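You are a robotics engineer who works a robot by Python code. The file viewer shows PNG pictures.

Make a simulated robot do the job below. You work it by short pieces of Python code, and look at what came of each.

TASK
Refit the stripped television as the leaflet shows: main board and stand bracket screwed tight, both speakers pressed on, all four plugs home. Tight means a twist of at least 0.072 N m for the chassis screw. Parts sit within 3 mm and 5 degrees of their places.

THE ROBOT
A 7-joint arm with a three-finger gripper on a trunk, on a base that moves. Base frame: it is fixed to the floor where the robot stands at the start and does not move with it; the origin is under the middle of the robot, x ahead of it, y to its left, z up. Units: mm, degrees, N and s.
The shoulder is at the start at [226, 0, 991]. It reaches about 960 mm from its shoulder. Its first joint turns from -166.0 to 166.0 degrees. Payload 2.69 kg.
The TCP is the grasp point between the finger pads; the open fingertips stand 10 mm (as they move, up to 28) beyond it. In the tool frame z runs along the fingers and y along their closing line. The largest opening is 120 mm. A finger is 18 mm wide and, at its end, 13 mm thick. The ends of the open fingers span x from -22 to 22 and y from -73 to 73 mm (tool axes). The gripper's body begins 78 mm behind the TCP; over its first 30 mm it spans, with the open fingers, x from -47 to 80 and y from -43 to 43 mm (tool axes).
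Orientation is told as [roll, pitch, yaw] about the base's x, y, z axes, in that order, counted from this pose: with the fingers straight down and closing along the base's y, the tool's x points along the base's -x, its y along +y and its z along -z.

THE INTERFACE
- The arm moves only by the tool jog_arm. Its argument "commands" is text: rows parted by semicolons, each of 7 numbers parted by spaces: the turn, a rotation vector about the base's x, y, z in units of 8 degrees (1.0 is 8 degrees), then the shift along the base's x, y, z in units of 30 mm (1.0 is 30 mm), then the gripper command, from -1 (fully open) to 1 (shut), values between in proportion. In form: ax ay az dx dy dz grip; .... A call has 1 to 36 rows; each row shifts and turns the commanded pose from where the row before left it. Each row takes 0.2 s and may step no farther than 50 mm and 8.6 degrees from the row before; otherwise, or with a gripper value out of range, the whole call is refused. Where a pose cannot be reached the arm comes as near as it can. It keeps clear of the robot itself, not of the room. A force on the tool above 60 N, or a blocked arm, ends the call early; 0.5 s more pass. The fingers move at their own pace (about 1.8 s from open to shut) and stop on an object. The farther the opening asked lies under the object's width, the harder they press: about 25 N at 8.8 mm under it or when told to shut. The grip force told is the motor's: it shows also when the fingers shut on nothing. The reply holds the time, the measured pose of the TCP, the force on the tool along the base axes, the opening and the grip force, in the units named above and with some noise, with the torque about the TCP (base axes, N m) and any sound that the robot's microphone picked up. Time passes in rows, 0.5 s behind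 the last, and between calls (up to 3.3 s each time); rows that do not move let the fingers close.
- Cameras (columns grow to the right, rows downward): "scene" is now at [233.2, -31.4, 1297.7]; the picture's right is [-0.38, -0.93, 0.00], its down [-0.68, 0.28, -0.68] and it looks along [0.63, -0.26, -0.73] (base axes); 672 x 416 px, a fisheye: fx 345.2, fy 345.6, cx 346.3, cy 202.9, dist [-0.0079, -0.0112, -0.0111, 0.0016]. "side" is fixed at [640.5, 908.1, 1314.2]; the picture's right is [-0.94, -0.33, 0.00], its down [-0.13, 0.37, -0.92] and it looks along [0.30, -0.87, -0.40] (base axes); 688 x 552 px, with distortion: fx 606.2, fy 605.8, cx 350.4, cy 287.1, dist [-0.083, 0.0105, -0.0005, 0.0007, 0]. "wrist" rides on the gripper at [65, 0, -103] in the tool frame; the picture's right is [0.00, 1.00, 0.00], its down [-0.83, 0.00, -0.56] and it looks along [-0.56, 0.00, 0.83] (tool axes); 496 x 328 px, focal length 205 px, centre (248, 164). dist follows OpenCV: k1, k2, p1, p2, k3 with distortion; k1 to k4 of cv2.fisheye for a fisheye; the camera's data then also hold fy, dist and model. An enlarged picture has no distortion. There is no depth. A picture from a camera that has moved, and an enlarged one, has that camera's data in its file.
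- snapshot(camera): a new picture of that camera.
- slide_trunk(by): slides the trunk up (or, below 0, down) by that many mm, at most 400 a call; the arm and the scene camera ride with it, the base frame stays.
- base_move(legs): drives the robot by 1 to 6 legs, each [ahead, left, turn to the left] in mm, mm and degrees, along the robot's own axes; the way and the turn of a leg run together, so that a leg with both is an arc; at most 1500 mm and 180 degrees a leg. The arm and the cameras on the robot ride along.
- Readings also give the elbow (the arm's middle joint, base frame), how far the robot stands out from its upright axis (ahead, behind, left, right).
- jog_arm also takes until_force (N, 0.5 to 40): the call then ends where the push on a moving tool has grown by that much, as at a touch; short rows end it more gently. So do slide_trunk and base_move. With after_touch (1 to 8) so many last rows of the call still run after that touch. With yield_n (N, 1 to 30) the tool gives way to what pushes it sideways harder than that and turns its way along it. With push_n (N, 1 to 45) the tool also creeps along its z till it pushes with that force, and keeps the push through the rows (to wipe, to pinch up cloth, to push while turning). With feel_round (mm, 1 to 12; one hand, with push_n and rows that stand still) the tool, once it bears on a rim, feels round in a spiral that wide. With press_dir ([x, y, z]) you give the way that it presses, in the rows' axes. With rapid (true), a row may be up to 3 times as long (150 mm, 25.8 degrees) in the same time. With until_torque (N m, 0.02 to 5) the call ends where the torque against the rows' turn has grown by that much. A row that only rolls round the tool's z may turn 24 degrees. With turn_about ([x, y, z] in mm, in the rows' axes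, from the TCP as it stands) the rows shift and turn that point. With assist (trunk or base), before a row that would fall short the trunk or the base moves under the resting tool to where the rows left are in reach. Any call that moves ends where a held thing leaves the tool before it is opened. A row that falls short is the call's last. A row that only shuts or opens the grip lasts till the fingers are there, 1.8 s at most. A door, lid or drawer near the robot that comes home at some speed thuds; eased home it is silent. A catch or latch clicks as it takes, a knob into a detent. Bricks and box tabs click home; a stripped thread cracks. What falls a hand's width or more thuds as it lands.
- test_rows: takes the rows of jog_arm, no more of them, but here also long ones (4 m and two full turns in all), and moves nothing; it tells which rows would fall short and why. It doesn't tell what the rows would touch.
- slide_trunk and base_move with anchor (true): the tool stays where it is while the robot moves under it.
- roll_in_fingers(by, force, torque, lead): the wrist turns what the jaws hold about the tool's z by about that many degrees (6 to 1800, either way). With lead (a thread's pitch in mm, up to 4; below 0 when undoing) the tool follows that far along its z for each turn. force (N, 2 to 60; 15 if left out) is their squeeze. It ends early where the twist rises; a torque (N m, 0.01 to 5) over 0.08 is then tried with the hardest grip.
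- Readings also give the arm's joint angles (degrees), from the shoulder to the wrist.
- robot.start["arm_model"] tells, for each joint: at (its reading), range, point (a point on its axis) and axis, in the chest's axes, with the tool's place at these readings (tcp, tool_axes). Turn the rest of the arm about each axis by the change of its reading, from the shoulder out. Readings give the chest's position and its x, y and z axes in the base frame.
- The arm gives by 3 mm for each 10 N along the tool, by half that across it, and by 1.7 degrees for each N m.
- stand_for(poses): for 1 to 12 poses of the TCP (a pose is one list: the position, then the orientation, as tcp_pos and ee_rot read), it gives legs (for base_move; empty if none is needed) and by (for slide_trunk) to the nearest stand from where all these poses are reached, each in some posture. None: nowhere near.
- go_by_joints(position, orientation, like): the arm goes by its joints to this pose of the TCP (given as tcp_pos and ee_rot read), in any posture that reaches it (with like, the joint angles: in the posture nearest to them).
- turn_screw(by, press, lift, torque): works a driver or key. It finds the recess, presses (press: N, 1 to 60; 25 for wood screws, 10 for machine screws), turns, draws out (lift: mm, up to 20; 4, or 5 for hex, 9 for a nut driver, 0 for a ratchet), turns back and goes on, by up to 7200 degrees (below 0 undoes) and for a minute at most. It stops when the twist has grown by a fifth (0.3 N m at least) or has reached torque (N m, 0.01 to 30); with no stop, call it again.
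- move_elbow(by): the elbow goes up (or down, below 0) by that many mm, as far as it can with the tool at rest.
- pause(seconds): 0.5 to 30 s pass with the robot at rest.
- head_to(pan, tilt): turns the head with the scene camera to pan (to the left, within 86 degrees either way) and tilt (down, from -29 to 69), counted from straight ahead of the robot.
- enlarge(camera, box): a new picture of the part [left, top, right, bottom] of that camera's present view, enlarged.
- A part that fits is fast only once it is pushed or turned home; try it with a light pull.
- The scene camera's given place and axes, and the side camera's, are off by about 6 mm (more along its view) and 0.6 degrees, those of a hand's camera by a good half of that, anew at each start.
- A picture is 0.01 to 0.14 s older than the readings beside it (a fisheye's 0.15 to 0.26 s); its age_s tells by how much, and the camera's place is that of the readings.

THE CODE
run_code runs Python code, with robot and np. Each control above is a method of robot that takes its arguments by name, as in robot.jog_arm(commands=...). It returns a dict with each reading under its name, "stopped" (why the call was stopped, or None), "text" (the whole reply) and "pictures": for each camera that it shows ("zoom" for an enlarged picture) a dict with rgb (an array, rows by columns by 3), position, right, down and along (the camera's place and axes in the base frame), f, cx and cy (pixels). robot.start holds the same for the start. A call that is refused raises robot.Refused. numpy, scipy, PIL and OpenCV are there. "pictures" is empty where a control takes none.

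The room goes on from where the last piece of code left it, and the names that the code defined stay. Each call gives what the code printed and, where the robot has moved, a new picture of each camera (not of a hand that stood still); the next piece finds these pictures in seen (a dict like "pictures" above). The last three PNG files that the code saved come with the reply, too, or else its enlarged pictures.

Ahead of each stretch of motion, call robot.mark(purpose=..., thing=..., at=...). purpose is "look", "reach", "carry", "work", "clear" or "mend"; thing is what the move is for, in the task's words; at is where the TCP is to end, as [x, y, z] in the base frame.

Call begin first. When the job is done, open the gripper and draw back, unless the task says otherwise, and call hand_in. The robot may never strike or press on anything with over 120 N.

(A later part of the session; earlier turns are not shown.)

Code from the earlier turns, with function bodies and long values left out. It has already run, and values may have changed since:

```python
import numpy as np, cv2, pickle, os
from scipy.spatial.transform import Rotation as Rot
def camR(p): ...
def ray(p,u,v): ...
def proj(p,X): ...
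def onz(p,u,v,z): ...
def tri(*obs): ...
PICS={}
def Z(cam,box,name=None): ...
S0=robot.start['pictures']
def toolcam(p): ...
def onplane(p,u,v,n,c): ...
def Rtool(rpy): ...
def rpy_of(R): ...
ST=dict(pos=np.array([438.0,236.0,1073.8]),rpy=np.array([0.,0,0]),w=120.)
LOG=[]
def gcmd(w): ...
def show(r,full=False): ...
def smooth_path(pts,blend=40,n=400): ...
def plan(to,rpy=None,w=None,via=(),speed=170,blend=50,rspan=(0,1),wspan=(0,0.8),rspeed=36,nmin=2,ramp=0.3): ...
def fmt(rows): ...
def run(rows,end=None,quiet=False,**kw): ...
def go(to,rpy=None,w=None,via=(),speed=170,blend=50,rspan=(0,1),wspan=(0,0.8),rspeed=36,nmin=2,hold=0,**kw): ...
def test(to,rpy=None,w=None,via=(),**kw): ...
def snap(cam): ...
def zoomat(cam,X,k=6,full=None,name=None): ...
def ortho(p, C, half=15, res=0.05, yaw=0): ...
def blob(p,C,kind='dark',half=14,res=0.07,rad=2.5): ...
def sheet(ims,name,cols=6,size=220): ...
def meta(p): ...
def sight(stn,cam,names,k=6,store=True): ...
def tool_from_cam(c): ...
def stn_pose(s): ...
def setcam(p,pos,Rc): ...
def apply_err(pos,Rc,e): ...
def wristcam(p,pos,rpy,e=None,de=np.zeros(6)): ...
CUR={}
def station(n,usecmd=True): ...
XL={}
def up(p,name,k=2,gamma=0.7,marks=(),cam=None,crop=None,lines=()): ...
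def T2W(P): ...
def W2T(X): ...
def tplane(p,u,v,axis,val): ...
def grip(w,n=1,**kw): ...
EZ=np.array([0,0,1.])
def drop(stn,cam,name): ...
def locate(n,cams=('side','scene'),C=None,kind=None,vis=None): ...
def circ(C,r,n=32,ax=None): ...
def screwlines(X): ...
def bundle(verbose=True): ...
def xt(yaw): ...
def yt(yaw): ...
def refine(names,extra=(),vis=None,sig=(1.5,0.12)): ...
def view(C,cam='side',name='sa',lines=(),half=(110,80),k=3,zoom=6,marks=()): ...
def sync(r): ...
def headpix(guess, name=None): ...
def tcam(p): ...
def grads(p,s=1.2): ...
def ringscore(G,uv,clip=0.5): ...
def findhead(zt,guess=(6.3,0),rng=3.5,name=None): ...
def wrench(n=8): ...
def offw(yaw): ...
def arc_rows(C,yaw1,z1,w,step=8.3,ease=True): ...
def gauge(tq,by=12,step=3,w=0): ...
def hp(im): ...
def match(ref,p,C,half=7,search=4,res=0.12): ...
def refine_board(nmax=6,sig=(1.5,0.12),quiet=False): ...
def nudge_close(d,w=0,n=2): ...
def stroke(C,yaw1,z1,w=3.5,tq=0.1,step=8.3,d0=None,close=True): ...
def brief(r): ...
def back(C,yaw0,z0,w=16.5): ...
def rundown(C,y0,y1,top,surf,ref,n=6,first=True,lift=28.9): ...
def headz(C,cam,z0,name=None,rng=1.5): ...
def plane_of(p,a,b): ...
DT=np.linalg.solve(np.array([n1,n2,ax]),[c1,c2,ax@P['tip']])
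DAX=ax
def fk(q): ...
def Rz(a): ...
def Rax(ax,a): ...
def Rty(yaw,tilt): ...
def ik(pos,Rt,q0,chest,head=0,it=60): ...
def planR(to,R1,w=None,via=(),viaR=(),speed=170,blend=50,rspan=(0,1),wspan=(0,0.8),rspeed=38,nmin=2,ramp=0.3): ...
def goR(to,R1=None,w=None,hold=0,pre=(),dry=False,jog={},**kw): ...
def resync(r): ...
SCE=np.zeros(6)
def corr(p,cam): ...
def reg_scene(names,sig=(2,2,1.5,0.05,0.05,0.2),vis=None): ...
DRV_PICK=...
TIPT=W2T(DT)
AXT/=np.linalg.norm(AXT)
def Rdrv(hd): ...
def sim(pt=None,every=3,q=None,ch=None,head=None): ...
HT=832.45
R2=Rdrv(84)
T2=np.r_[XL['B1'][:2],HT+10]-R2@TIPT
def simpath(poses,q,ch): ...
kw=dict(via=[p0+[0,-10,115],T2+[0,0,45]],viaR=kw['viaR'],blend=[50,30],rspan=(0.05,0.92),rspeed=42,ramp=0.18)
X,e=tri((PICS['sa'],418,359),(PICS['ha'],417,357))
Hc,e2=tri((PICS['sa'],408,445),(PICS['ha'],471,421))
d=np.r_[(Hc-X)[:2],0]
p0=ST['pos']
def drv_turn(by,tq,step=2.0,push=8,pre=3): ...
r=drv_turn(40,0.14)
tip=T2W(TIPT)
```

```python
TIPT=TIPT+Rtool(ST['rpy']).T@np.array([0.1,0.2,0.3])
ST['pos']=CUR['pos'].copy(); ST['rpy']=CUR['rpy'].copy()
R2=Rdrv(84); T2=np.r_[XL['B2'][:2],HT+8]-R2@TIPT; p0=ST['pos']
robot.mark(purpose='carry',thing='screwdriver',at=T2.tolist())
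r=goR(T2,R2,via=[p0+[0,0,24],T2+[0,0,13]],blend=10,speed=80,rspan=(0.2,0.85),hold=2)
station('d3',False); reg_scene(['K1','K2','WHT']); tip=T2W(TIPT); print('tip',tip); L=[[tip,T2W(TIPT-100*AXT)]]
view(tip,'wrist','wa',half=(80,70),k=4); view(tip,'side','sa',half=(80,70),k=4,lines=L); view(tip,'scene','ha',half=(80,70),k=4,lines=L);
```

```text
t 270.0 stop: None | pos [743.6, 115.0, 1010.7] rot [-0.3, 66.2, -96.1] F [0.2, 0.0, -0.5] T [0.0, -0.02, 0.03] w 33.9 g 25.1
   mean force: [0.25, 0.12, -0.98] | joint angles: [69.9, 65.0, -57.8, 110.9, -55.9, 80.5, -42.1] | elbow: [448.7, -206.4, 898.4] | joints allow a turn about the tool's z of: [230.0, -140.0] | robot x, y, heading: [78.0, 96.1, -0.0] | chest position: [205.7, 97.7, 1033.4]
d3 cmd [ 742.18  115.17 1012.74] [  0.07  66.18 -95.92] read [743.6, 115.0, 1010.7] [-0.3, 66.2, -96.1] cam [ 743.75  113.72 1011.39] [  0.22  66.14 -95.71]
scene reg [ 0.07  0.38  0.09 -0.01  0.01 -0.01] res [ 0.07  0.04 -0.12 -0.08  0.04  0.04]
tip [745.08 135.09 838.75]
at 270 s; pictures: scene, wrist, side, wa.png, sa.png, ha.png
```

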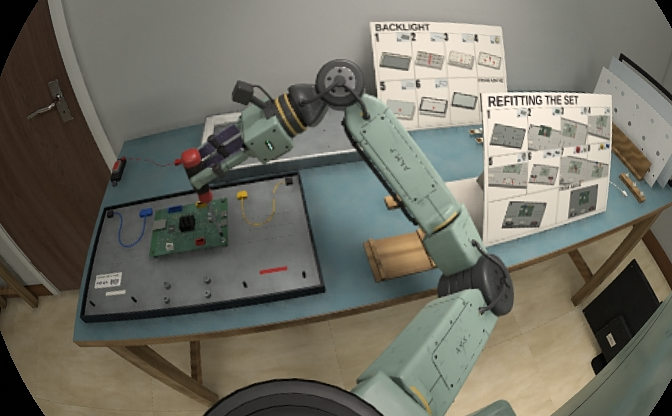

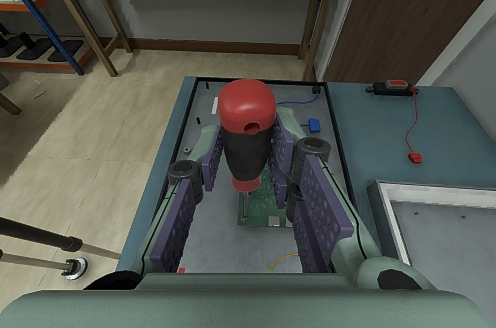

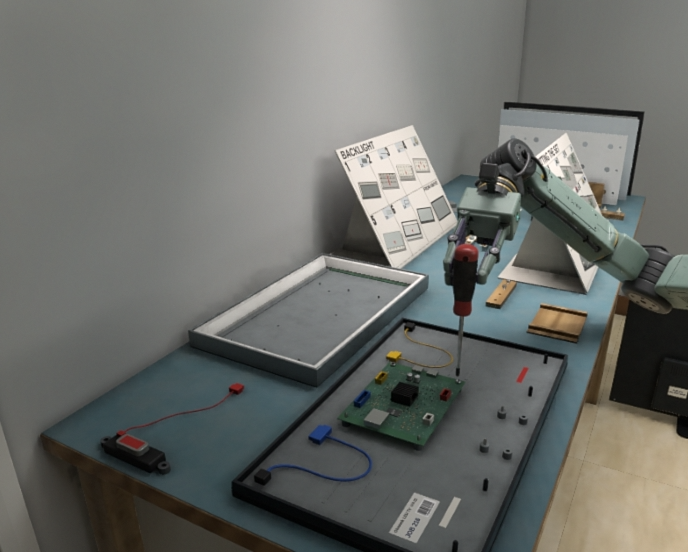

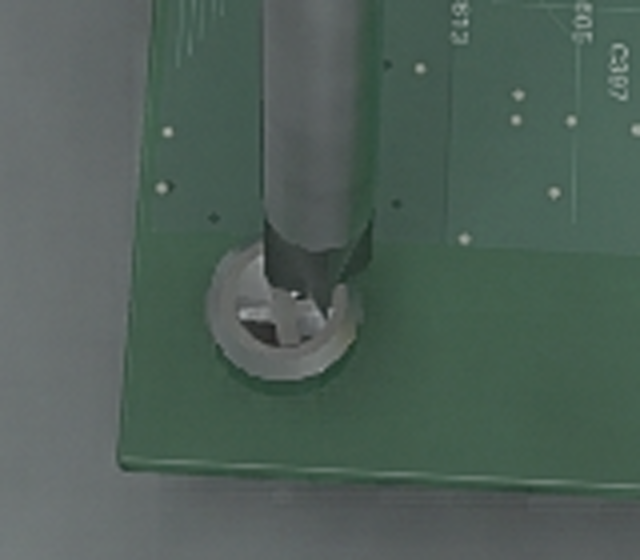

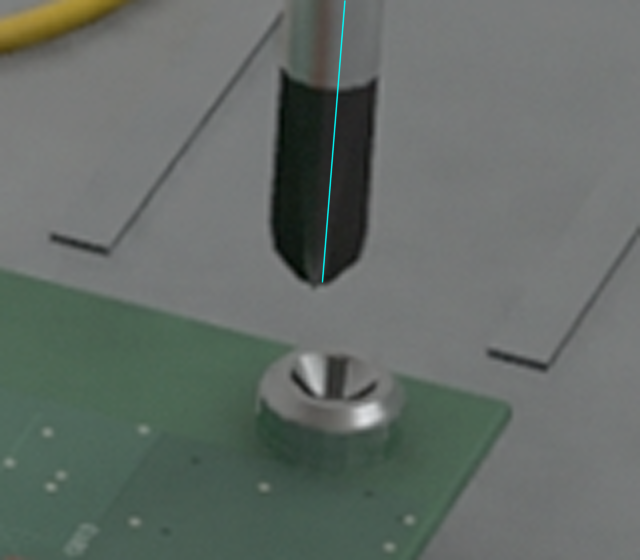

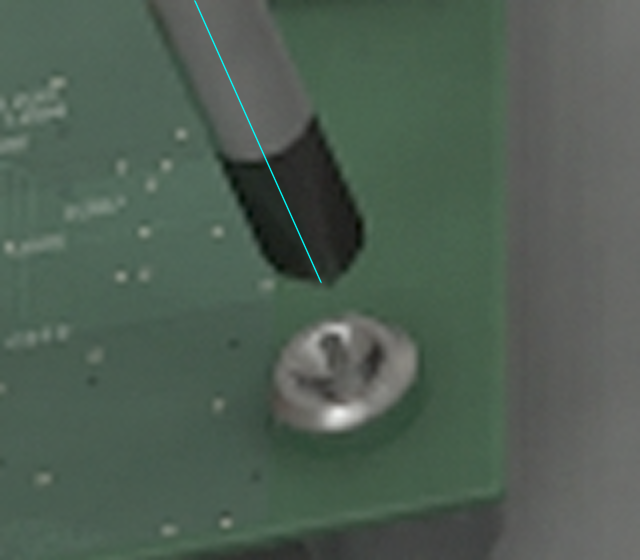

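```python
X,e=tri((PICS['sa'],316,286),(PICS['ha'],327,283)); Hc,e2=tri((PICS['sa'],333,377),(PICS['ha'],340,364)); print(X,e,Hc,e2)
robot.mark(purpose='work',thing='chassis screw',at=(T2-[0,0,11]).tolist())
d=np.r_[(Hc-X)[:2],0]*0.9; p0=ST['pos']
r=goR(p0+d+[0,0,-12],via=[p0+d+[0,0,-2.5]],blend=1,speed=7,jog=dict(until_force=4))
station('d3',False); tip=T2W(TIPT); print('tip',tip)
view(Hc,'side','s0',half=(80,60),k=4,lines=[[Hc,Hc+30*EZ]])
if r['stopped'] and tip[2]<830.4:
    r=drv_turn(40,0.14)
    station('d3',False); tip=T2W(TIPT); print('tip',tip)
view(Hc,'side','sa',half=(80,60),k=4,lines=[[Hc,Hc+30*EZ]]); view(tip,'wrist','wa',half=(80,60),k=4);
```

```text
[745.45 134.83 838.19] [0.05, 0.05] [743.79 135.8  832.4 ] [0.08, 0.08]
t 273.1 stop: stopped in row 13: the force on the tool changed by as much as was asked; the commanded pose now lies on the row's line, as far along as the tool got | pos [741.5, 117.0, 1002.4] rot [0.7, 66.2, -95.4] F [0.3, 0.3, 1.0] T [-0.01, -0.01, -0.03] w 33.9 g 25.5
   joint angles: [70.7, 63.8, -58.6, 112.1, -56.8, 80.2, -42.5] | elbow: [442.7, -206.5, 891.1] | joints allow a turn about the tool's z of: [230.0, -140.0] | robot x, y, heading: [78.0, 96.1, -0.0] | chest position: [205.6, 97.7, 1033.4] | stopped in row 13: the force on the tool changed by as much as was asked; the commanded pose now lies on the row's line, as far along as the tool got
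d3 cmd [ 741.5  117.  1002.4] [  0.07  66.18 -95.92] read [741.5, 117.0, 1002.4] [0.7, 66.2, -95.4] cam [ 741.95  116.06 1001.1 ] [  1.12  66.14 -94.94]
tip [744.32 137.15 829.45]
t 275.6 stop: stopped in row 9: the torque grew by the amount asked; the commanded pose is now the measured one | pos [736.9, 116.1, 1002.2] rot [0.6, 66.6, -105.7] F [-0.1, -0.4, -0.4] T [0.0, -0.04, 0.02] w 33.9 g 24.9
   joint angles: [76.0, 62.2, -60.0, 120.0, -63.4, 73.0, -33.7] | elbow: [409.8, -212.0, 880.3] | joints allow a turn about the tool's z of: [250.0, -140.0] | robot x, y, heading: [78.1, 96.1, -0.0] | chest position: [205.6, 97.7, 1033.3] | stopped in row 9: the torque grew by the amount asked; the commanded pose is now the measured one
turned [  0.4   -0.03 -10.21]
d3 cmd [ 736.9  116.1 1002.2] [   0.6   66.6 -105.7] read [736.9, 116.1, 1002.2] [0.6, 66.6, -105.7] cam [ 737.2   116.63 1001.7 ] [   1.2    66.64 -105.11]
tip [743.61 137.5  829.82]
at 276 s; pictures: scene, wrist, side, s0.png, sa.png, wa.png
```

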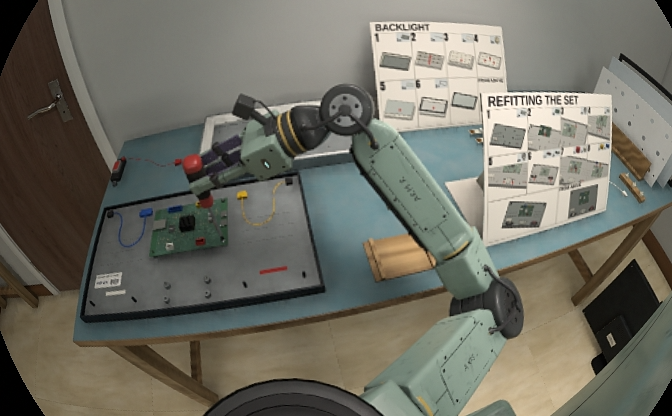

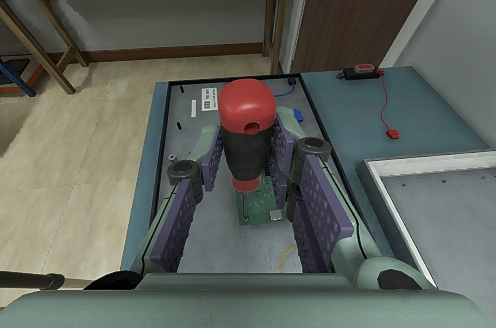

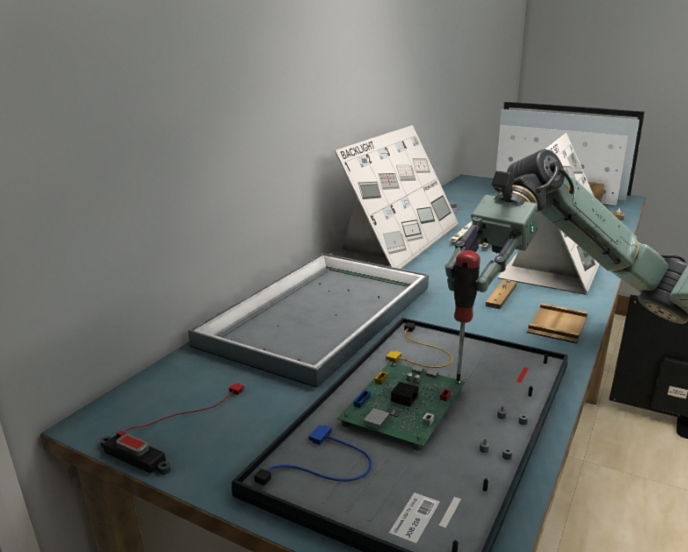

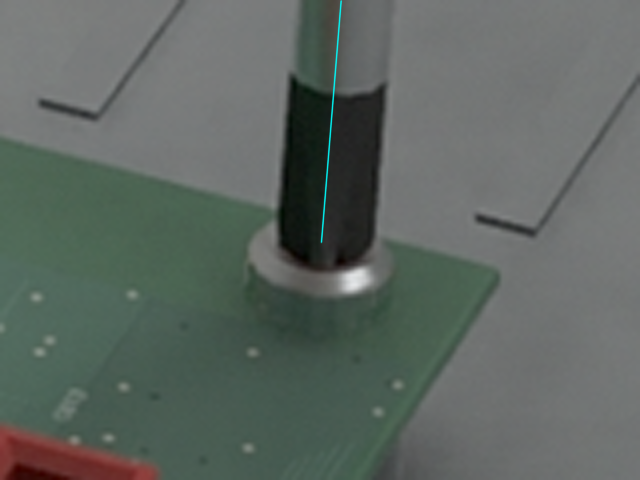

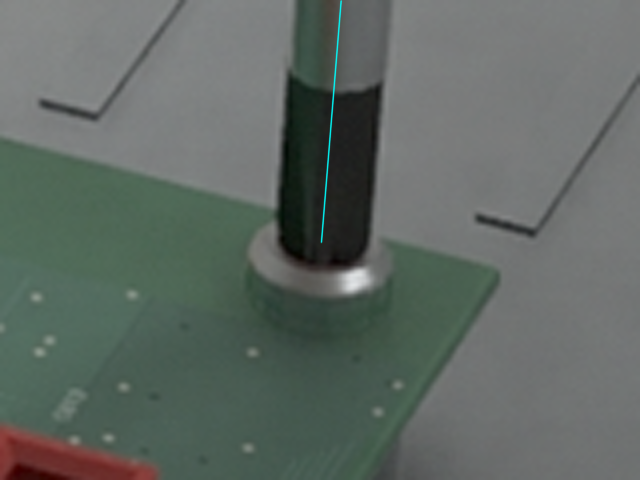

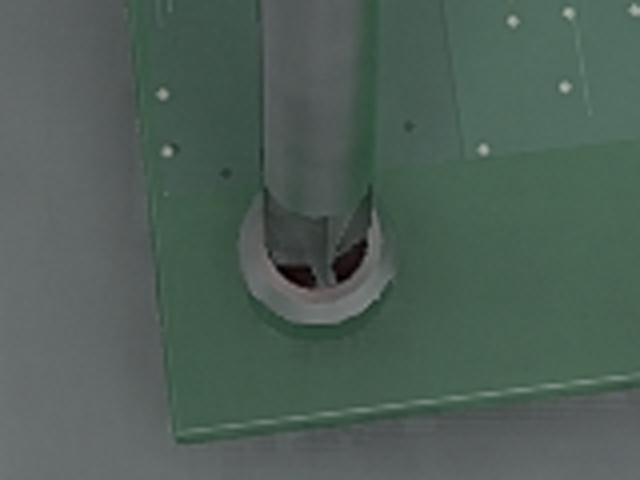

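```python
ST['pos']=CUR['pos'].copy(); ST['rpy']=CUR['rpy'].copy(); p0=ST['pos']
RP=Rtool(DRV_PICK['rpy']); TP=DRV_PICK['pos']+[0,0,5]
kw=dict(via=[p0+[0,0,65],TP+[0,-10,110]],blend=[35,60],rspan=(0.1,0.85),rspeed=42,ramp=0.18)
goR(TP,RP,dry=True,**kw); sim(TIPT);
```

```text
33 every row is in reach
0 q [ 76.  62. -60. 120. -63.  73. -34.] e 0.0 el [ 412. -212.  880.] wr [ 676.  -91. 1095.] tcp [ 737.  116. 1002.] [744. 138. 830.]
3 q [ 76.  63. -59. 120. -62.  73. -33.] e 0.1 el [ 416. -215.  888.] wr [ 676.  -91. 1108.] tcp [ 737.  116. 1014.] [744. 138. 842.]
6 q [ 74.  69. -56. 119. -61.  71. -25.] e 0.0 el [ 429. -224.  923.] wr [ 675.  -85. 1149.] tcp [ 743.  119. 1054.] [741. 142. 882.]
9 q [ 73.  77. -62. 120. -70.  61.   4.] e 0.1 el [ 437. -233.  969.] wr [ 684.  -44. 1154.] tcp [ 784.  139. 1045.] [742. 178. 881.]
12 q [ 70.  87. -68. 118. -79.  55.  36.] e 0.1 el [ 461. -229. 1027.] wr [ 706.    3. 1159.] tcp [ 823.  158. 1027.] [752. 224. 883.]
15 q [ 62.  96. -73. 112. -83.  56.  65.] e 0.0 el [ 502. -202. 1080.] wr [ 744.   52. 1168.] tcp [ 863.  178. 1008.] [779. 275. 892.]
18 q [ 52. 102. -79. 101. -81.  62.  88.] e 0.0 el [ 550. -157. 1113.] wr [ 799.   97. 1176.] tcp [903. 197. 990.] [825. 326. 904.]
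21 q [ 40. 104. -84.  84. -76.  70. 104.] e 0.0 el [ 596.  -98. 1124.] wr [ 869.  134. 1179.] tcp [942. 216. 971.] [888. 370. 912.]
24 q [ 27. 103. -89.  64. -69.  78. 116.] e 0.0 el [ 634.  -33. 1112.] wr [ 938.  156. 1160.] tcp [974. 233. 940.] [956. 401. 901.]
27 q [ 20.  99. -92.  50. -65.  82. 125.] e 0.3 el [ 652.    9. 1087.] wr [ 979.  161. 1116.] tcp [985. 242. 895.] [999. 412. 863.]
30 q [ 20.  96. -94.  52. -67.  79. 125.] e 0.1 el [ 654.    7. 1067.] wr [ 979.  165. 1075.] tcp [985. 246. 854.] [999. 416. 822.]
33 q [ 20.  95. -94.  52. -67.  78. 124.] e 0.0 el [ 655.    7. 1060.] wr [ 979.  166. 1062.] tcp [985. 247. 841.] [999. 417. 810.]
at 276 s; pictures: scene, wrist, side
```

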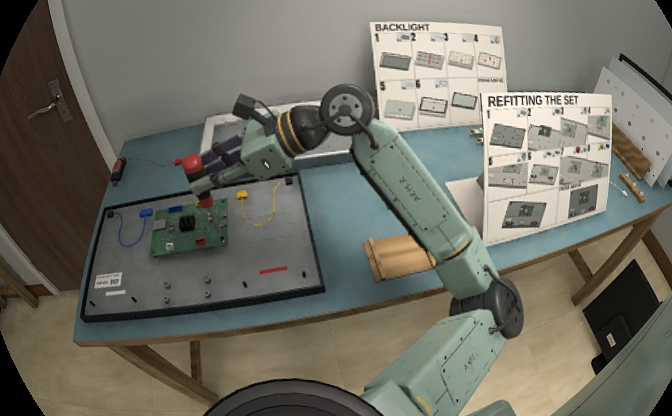

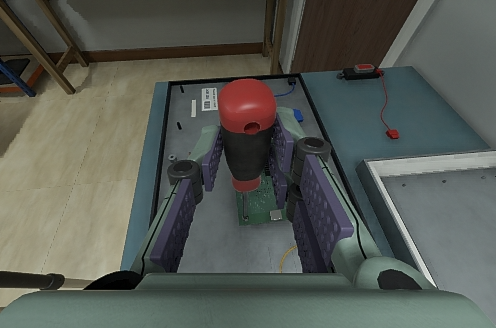

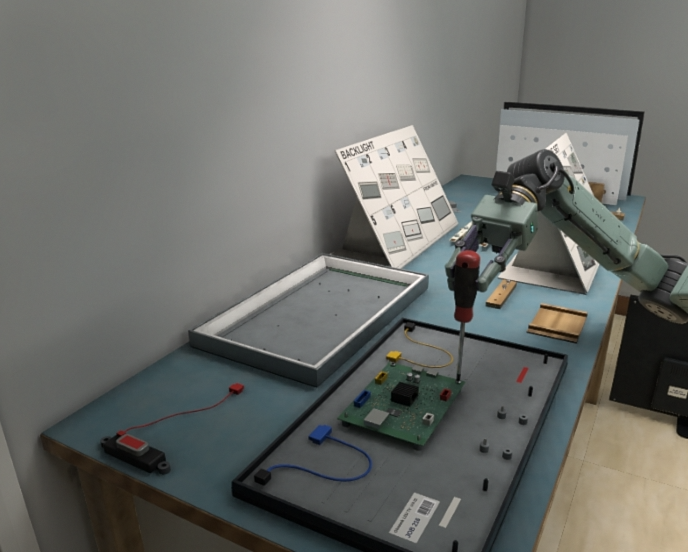

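```python
robot.mark(purpose='carry',thing='screwdriver',at=DRV_PICK['pos'].tolist())
r=goR(TP,RP,**kw)
if not r['stopped']:
    r=goR(TP-[0,0,7],speed=10,jog=dict(until_force=2.5))
    robot.mark(purpose='clear',thing='screwdriver',at=DRV_PICK['pos'].tolist())
    r=grip(48,1)
station('d4',False)
sa=up(Z('side',[195,370,315,490]),'sa',1.0,cam='side',lines=[[DT,DT-100*DAX]])
VIS=[]
for n in ['B1','B2']:
    zt=headz(XL[n],'side',832.6)[0]; print(n,zt)
    for cam in ['side','scene']:
        Cc=np.r_[XL[n][:2],zt]; p=corr(zoomat(cam,Cc,6,corr(snap(cam),cam)),cam); im,_=ortho(p,Cc,6,0.04); VIS.append((255*(im/255.)**0.6).astype(np.uint8))
sheet(VIS,'sheet.png',cols=4,size=300)
sb=up(Z('side',[420,165,540,260]),'sb',1.5,cam='side')
```

```text
t 282.4 stop: None | pos [984.9, 246.1, 839.9] rot [-0.1, -20.0, 85.3] F [0.7, -1.1, 0.4] T [-0.08, 0.01, 0.01] w 33.9 g 25.1
   joint angles: [20.2, 95.0, -94.7, 52.5, -66.9, 77.7, 124.7] | elbow: [654.2, 4.8, 1061.4] | joints allow a turn about the tool's z of: [50.0, -290.0] | robot x, y, heading: [78.0, 96.1, -0.0] | chest position: [205.7, 97.7, 1033.4]
t 284.0 stop: stopped in row 5: the force on the tool changed by as much as was asked; the commanded pose now lies on the row's line, as far along as the tool got | pos [985.2, 244.8, 837.0] rot [-0.1, -20.0, 85.3] F [-0.4, -1.1, -0.1] T [-0.06, -0.01, 0.0] w 33.9 g 25.2
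   joint angles: [20.0, 94.7, -94.8, 52.3, -67.0, 77.4, 124.6] | elbow: [655.0, 5.0, 1059.6] | joints allow a turn about the tool's z of: [50.0, -290.0] | robot x, y, heading: [78.0, 96.1, -0.0] | chest position: [205.6, 97.7, 1033.4] | stopped in row 5: the force on the tool changed by as much as was asked; the commanded pose now lies on the row's line, as far along as the tool got
t 284.5 stop: None | pos [985.2, 244.8, 837.0] rot [-0.1, -20.0, 85.3] F [0.9, 0.5, 0.1] T [-0.01, -0.01, -0.01] w 47.5 g 0.0
   mean force: [0.02, -0.1, 0.24] | joint angles: [20.0, 94.7, -94.8, 52.3, -67.0, 77.4, 124.6] | elbow: [655.0, 5.0, 1059.6] | joints allow a turn about the tool's z of: [50.0, -290.0] | robot x, y, heading: [78.0, 96.1, -0.0] | chest position: [205.6, 97.7, 1033.4]
d4 cmd [985.2 244.8 837. ] [  0.1  -20.17  85.48] read [985.2, 244.8, 837.0] [-0.1, -20.0, 85.3] cam [985.97 246.24 836.5 ] [ -0.12 -20.03  85.56]
B1 832.5
B2 832.3
at 285 s; pictures: scene, wrist, side, sa.png, sheet.png, sb.png
```

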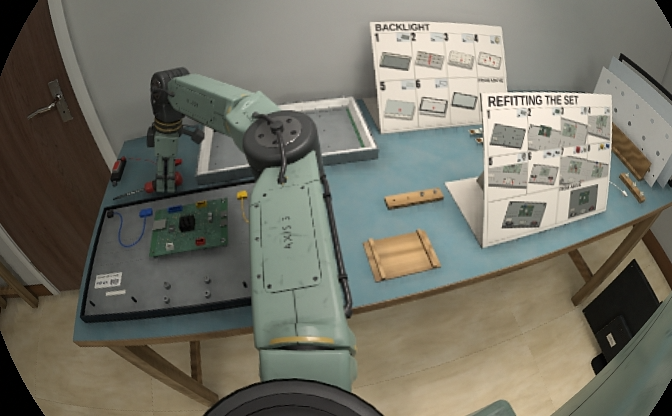

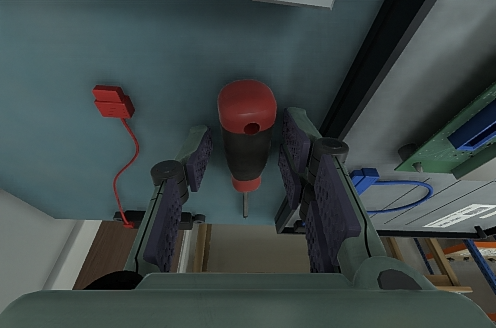

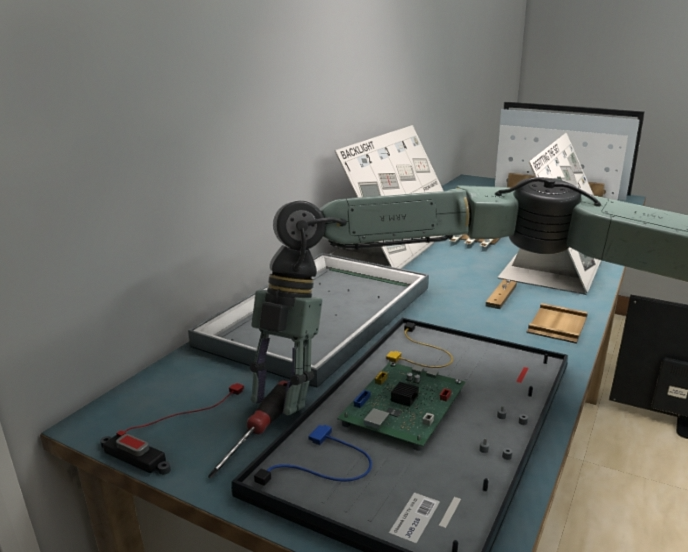

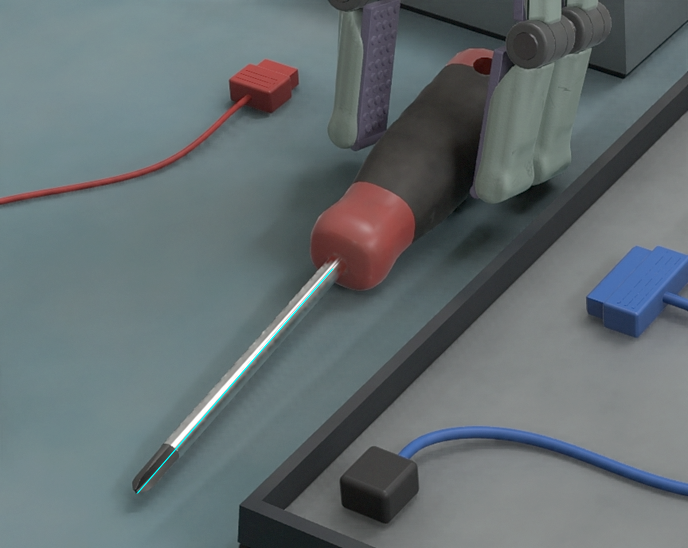

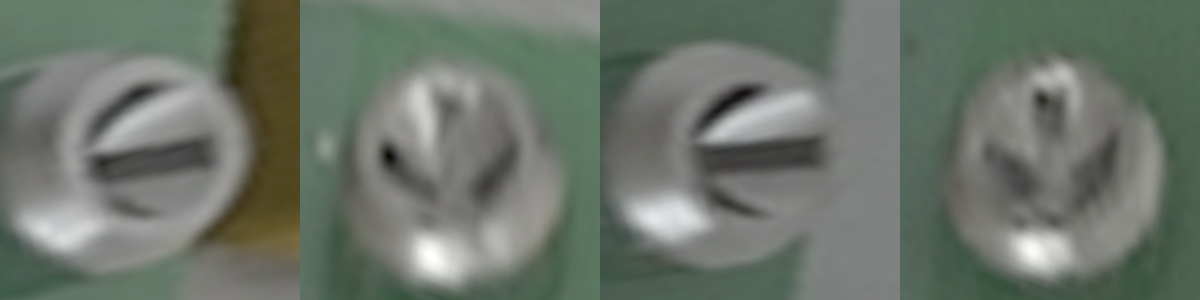

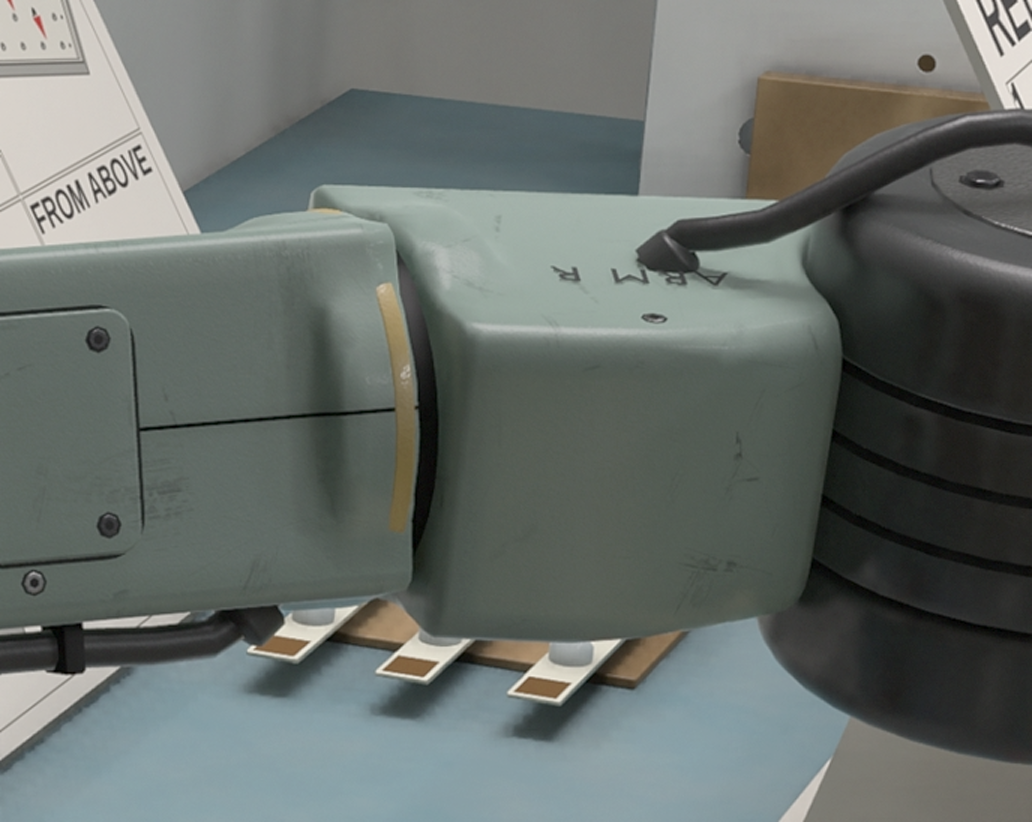

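```python
for nm,uv,z in [('br corner',(234,269),802),('br hole',(211,263),802),('br hump bot',(206,249),802),('br hump top',(206,222),816),('br hump top back',(187,210),816),('strip far L',(403,234),815),('strip far R',(582,257),815),('strip near L',(166,433),815),('strip near R',(373,468),815),('wspk',(636,322),800),('sheet corner',(425,146),800),('stand',(486,184),800),('leaf2 BR',(216,343),800),('table FR',(234,60),800)]:
    print(nm,onz(sb,uv[0]*1.5,uv[1]*1.5,z))
sd=corr(S0['side'],'side'); _s=SCE.copy(); SCE[:]=0; sc0=corr(S0['scene'],'scene'); SCE[:]=_s
for nm,a,b in [('leaf TL',(530,163),(419,57)),('leaf TR',(565,133),(578,64)),('leaf BL',(586,293),(428,221)),('leaf BR',(610,238),(577,190)),('leaf2 TL',(336,150),(325,4)),('leaf2 TR',(413,125),(466,5)),('sheet2 T far',(501,109),(587,35)),('frame T far',(504,102),(599,33))]:
    print(nm,tri((sd,*a),(sc0,*b)))
h=up(Z('scene',[590,85,672,230]),'ha',1.5,cam='scene')
print(robot.stand_for(poses=[[990,-950,835,0,0,-100]]))
```

```text
br corner [ 906.95 -856.01  802.  ]
br hole [ 920.47 -863.32  802.  ]
br hump bot [ 927.79 -889.26  802.  ]
br hump top [ 929.34 -892.57  816.  ]
br hump top back [ 943.47 -913.37  816.  ]
strip far L [ 826.17 -906.77  815.  ]
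strip far R [ 732.16 -892.64  815.  ]
strip near L [ 884.63 -542.25  815.  ]
strip near R [ 790.8  -525.36  815.  ]
wspk [ 699.27 -834.34  800.  ]
sheet corner [  844.04 -1162.02   800.  ]
stand [  799.88 -1084.1    800.  ]
leaf2 BR [ 894.19 -729.95  800.  ]
table FR [  991.84 -1352.83   800.  ]
leaf TL (array([ 700.41, -360.85, 1063.87]), [2.92, 2.92])
leaf TR (array([ 638.02, -783.53, 1063.83]), [1.64, 1.64])
leaf BL (array([ 554.03, -335.64,  803.2 ]), [0.15, 0.15])
leaf BR (array([ 486.88, -757.79,  797.51]), [0.53, 0.53])
leaf2 TL (array([1109.25, -331.79, 1065.96]), [0.05, 0.05])
leaf2 TR (array([1039.67, -749.41, 1066.33]), [1.42, 1.42])
sheet2 T far (array([  846.27, -1169.46,  1067.39]), [1.83, 1.83])
frame T far (array([  847.56, -1262.02,  1081.39]), [0.61, 0.61])
{'stopped': None, 'text': 'legs: [[225.0, -750.0, 0.0]]\nby: 0.0', 'legs': [[225.0, -750.0, 0.0]], 'by': 0.0, 'pictures': {}}
at 285 s; pictures: scene, wrist, side, ha.png
```

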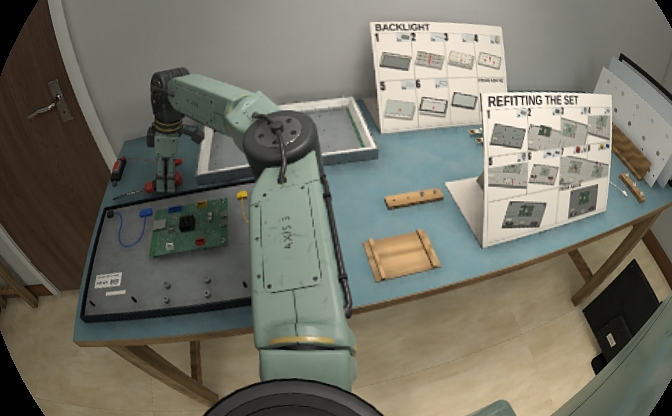

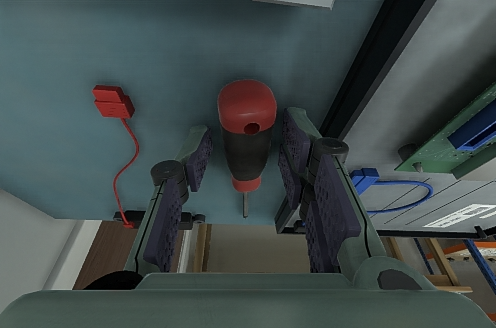

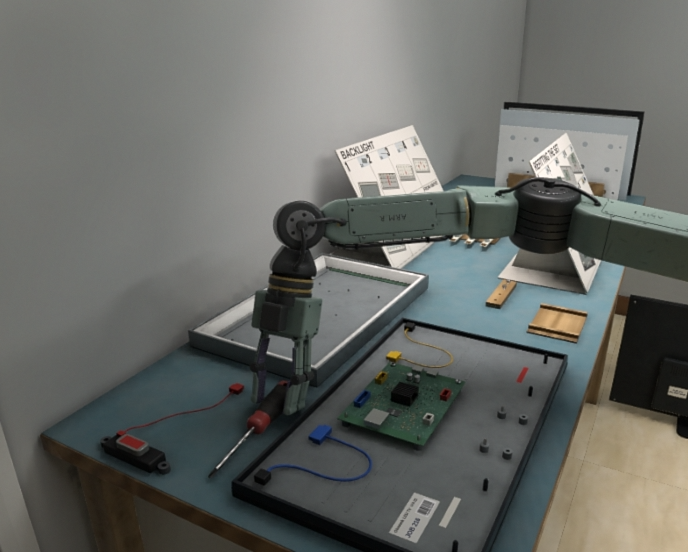

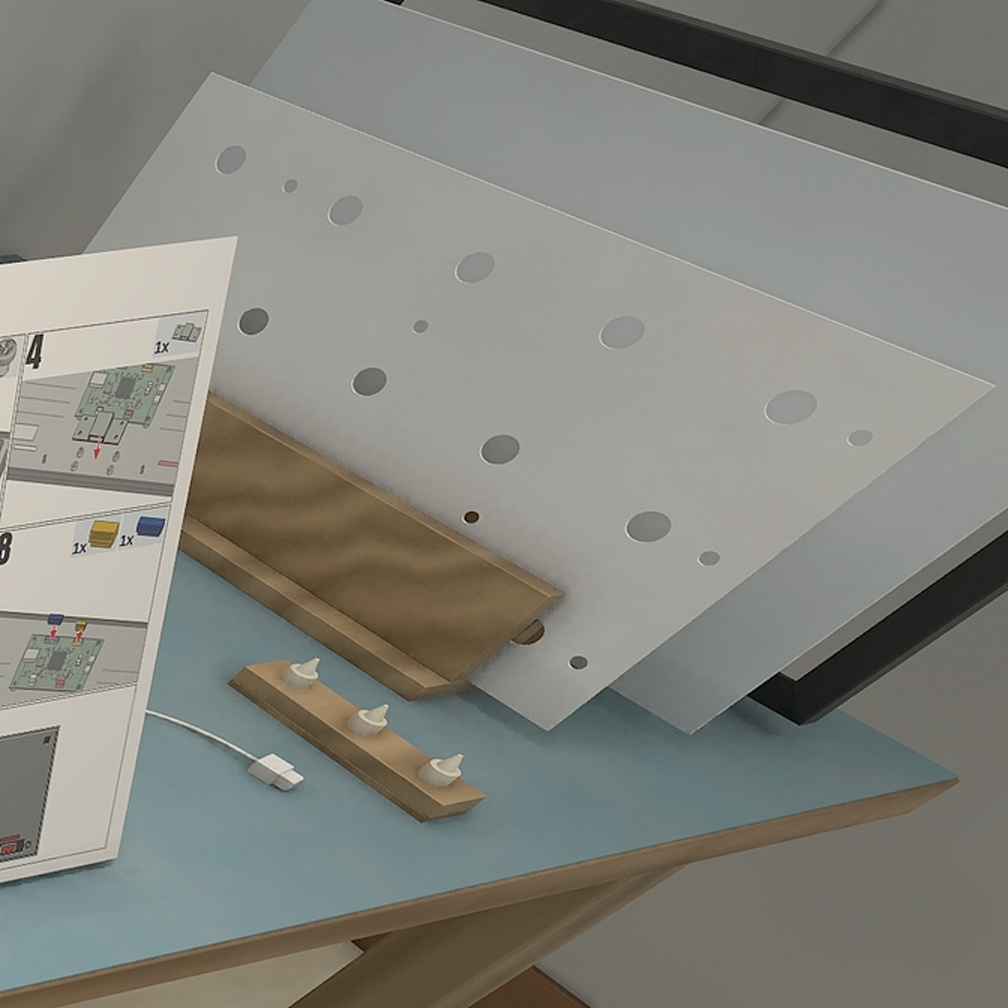

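```python
ST['pos']=CUR['pos'].copy(); ST['rpy']=CUR['rpy'].copy(); p0=ST['pos']
robot.mark(purpose='reach',thing='stand bracket',at=[950,-897,832])
kw=dict(via=[p0+[0,-15,80]],blend=50,rspan=(0.15,1),speed=200,ramp=0.25)
r=goR([864,160,1135],Rtool([0,0,175]),48,**kw)
print(r['stands out'])
```

```text
t 288.8 stop: None | pos [863.4, 162.1, 1137.1] rot [0.1, 0.0, 175.2] F [0.8, -0.2, -0.1] T [0.04, 0.0, -0.01] w 47.5 g 0.0
   joint angles: [28.8, 120.6, -79.6, 60.8, -66.6, 112.6, 44.2] | elbow: [590.6, -22.8, 1221.4] | joints allow a turn about the tool's z of: [130.0, -210.0] | robot x, y, heading: [78.0, 96.1, -0.0] | chest position: [205.6, 97.8, 1033.4]
[872.0, 306.0, 306.0, 306.0]
at 289 s; pictures: scene, wrist, side
```

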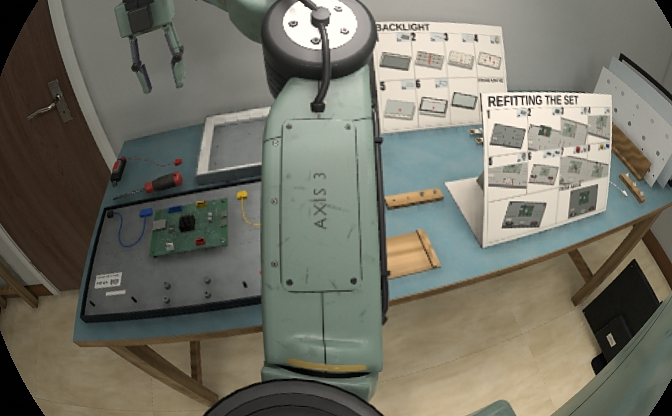

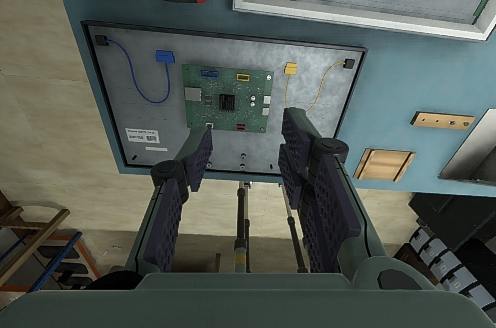

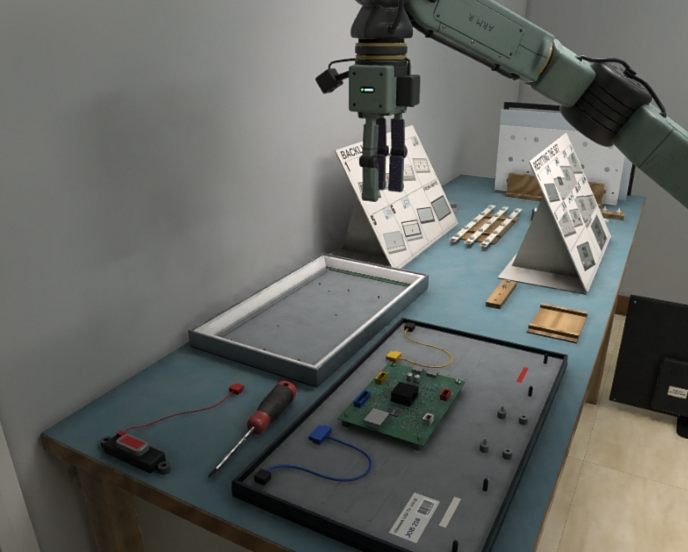

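```python
station('b0',False)
path=[circ([78,96,0],306),circ([78,-663,0],306)]
w=corr(snap('wrist'),'wrist')
up(Z('wrist',[200,140,496,300]),'wa',2,cam='wrist',lines=path)
up(Z('scene',[380,220,660,400]),'ha',1.3,cam='scene',lines=path[1:]);
```

```text
b0 cmd [ 864.  160. 1135.] [  0.   0. 175.] read [863.4, 162.1, 1137.1] [0.1, 0.0, 175.2] cam [ 863.13  160.82 1136.77] [  0.16   0.03 175.49]
at 289 s; pictures: wa.png, ha.png
```

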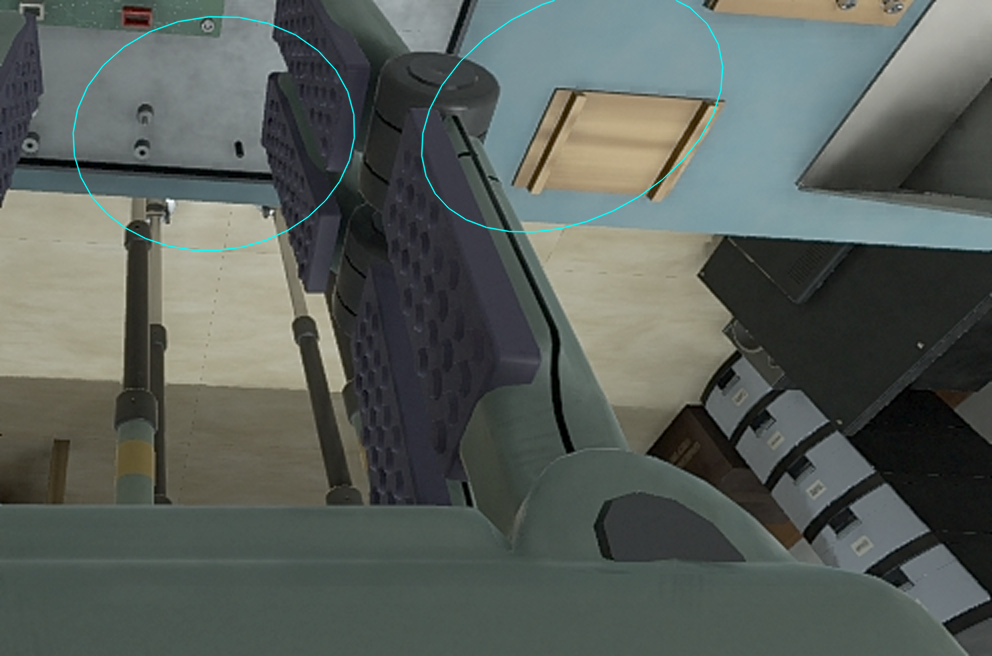

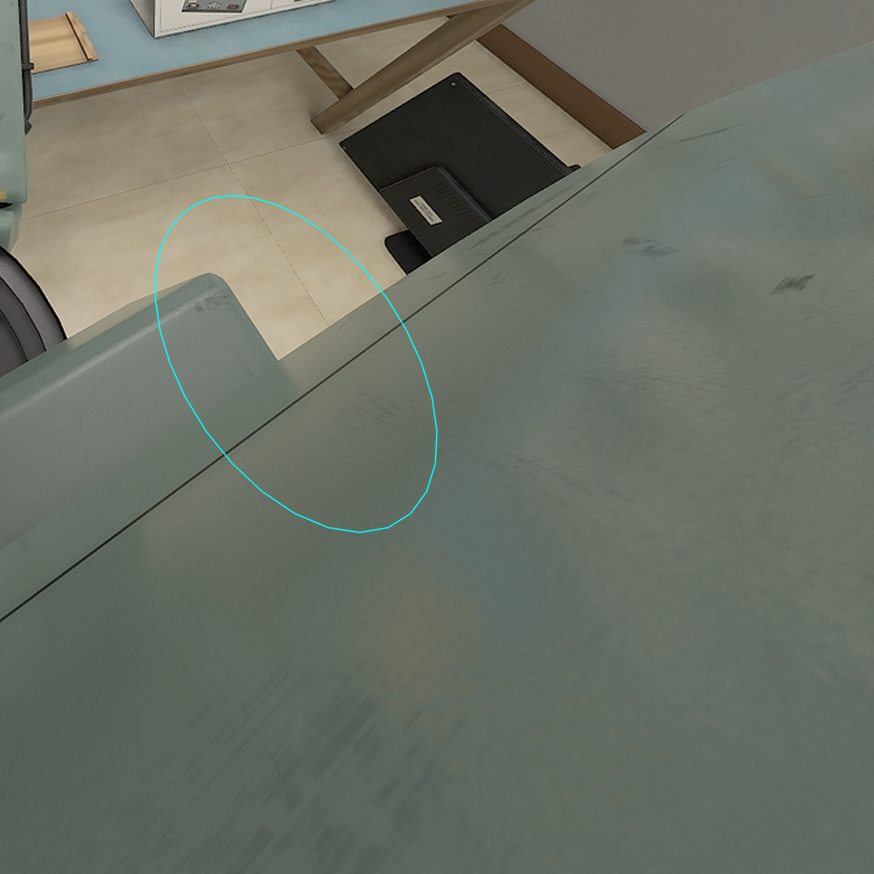

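```python
r=robot.base_move(legs=[[0,-500,0],[45,-256,-20]]); show(r); resync(r); SCE[:]=0
station('b1',False)
view([950,-897,805],'wrist','wa',half=(248,164),k=2,zoom=4); view([950,-897,805],'scene','ha',half=(250,200),k=2);
```

```text
t 295.5 stop: None | pos [847.0, -854.7, 1136.5] rot [0.0, 0.0, 156.4] F [0.4, 0.8, 0.8] T [-0.01, 0.05, 0.02] w 47.5 g 0.0
   joint angles: [28.8, 120.5, -79.6, 60.8, -66.6, 112.6, 44.3] | elbow: [530.6, -939.3, 1222.6] | robot x, y, heading: [80.6, -661.0, -18.8] | chest position: [202.8, -703.7, 1032.3]
b1 cmd [ 847.  -854.7 1136.5] [  0.    0.  156.4] read [847.0, -854.7, 1136.5] [0.0, 0.0, 156.4] cam [ 845.79 -853.75 1135.43] [  0.1   -0.02 156.71]
at 295 s; pictures: scene, wrist, side, wa.png, ha.png
```

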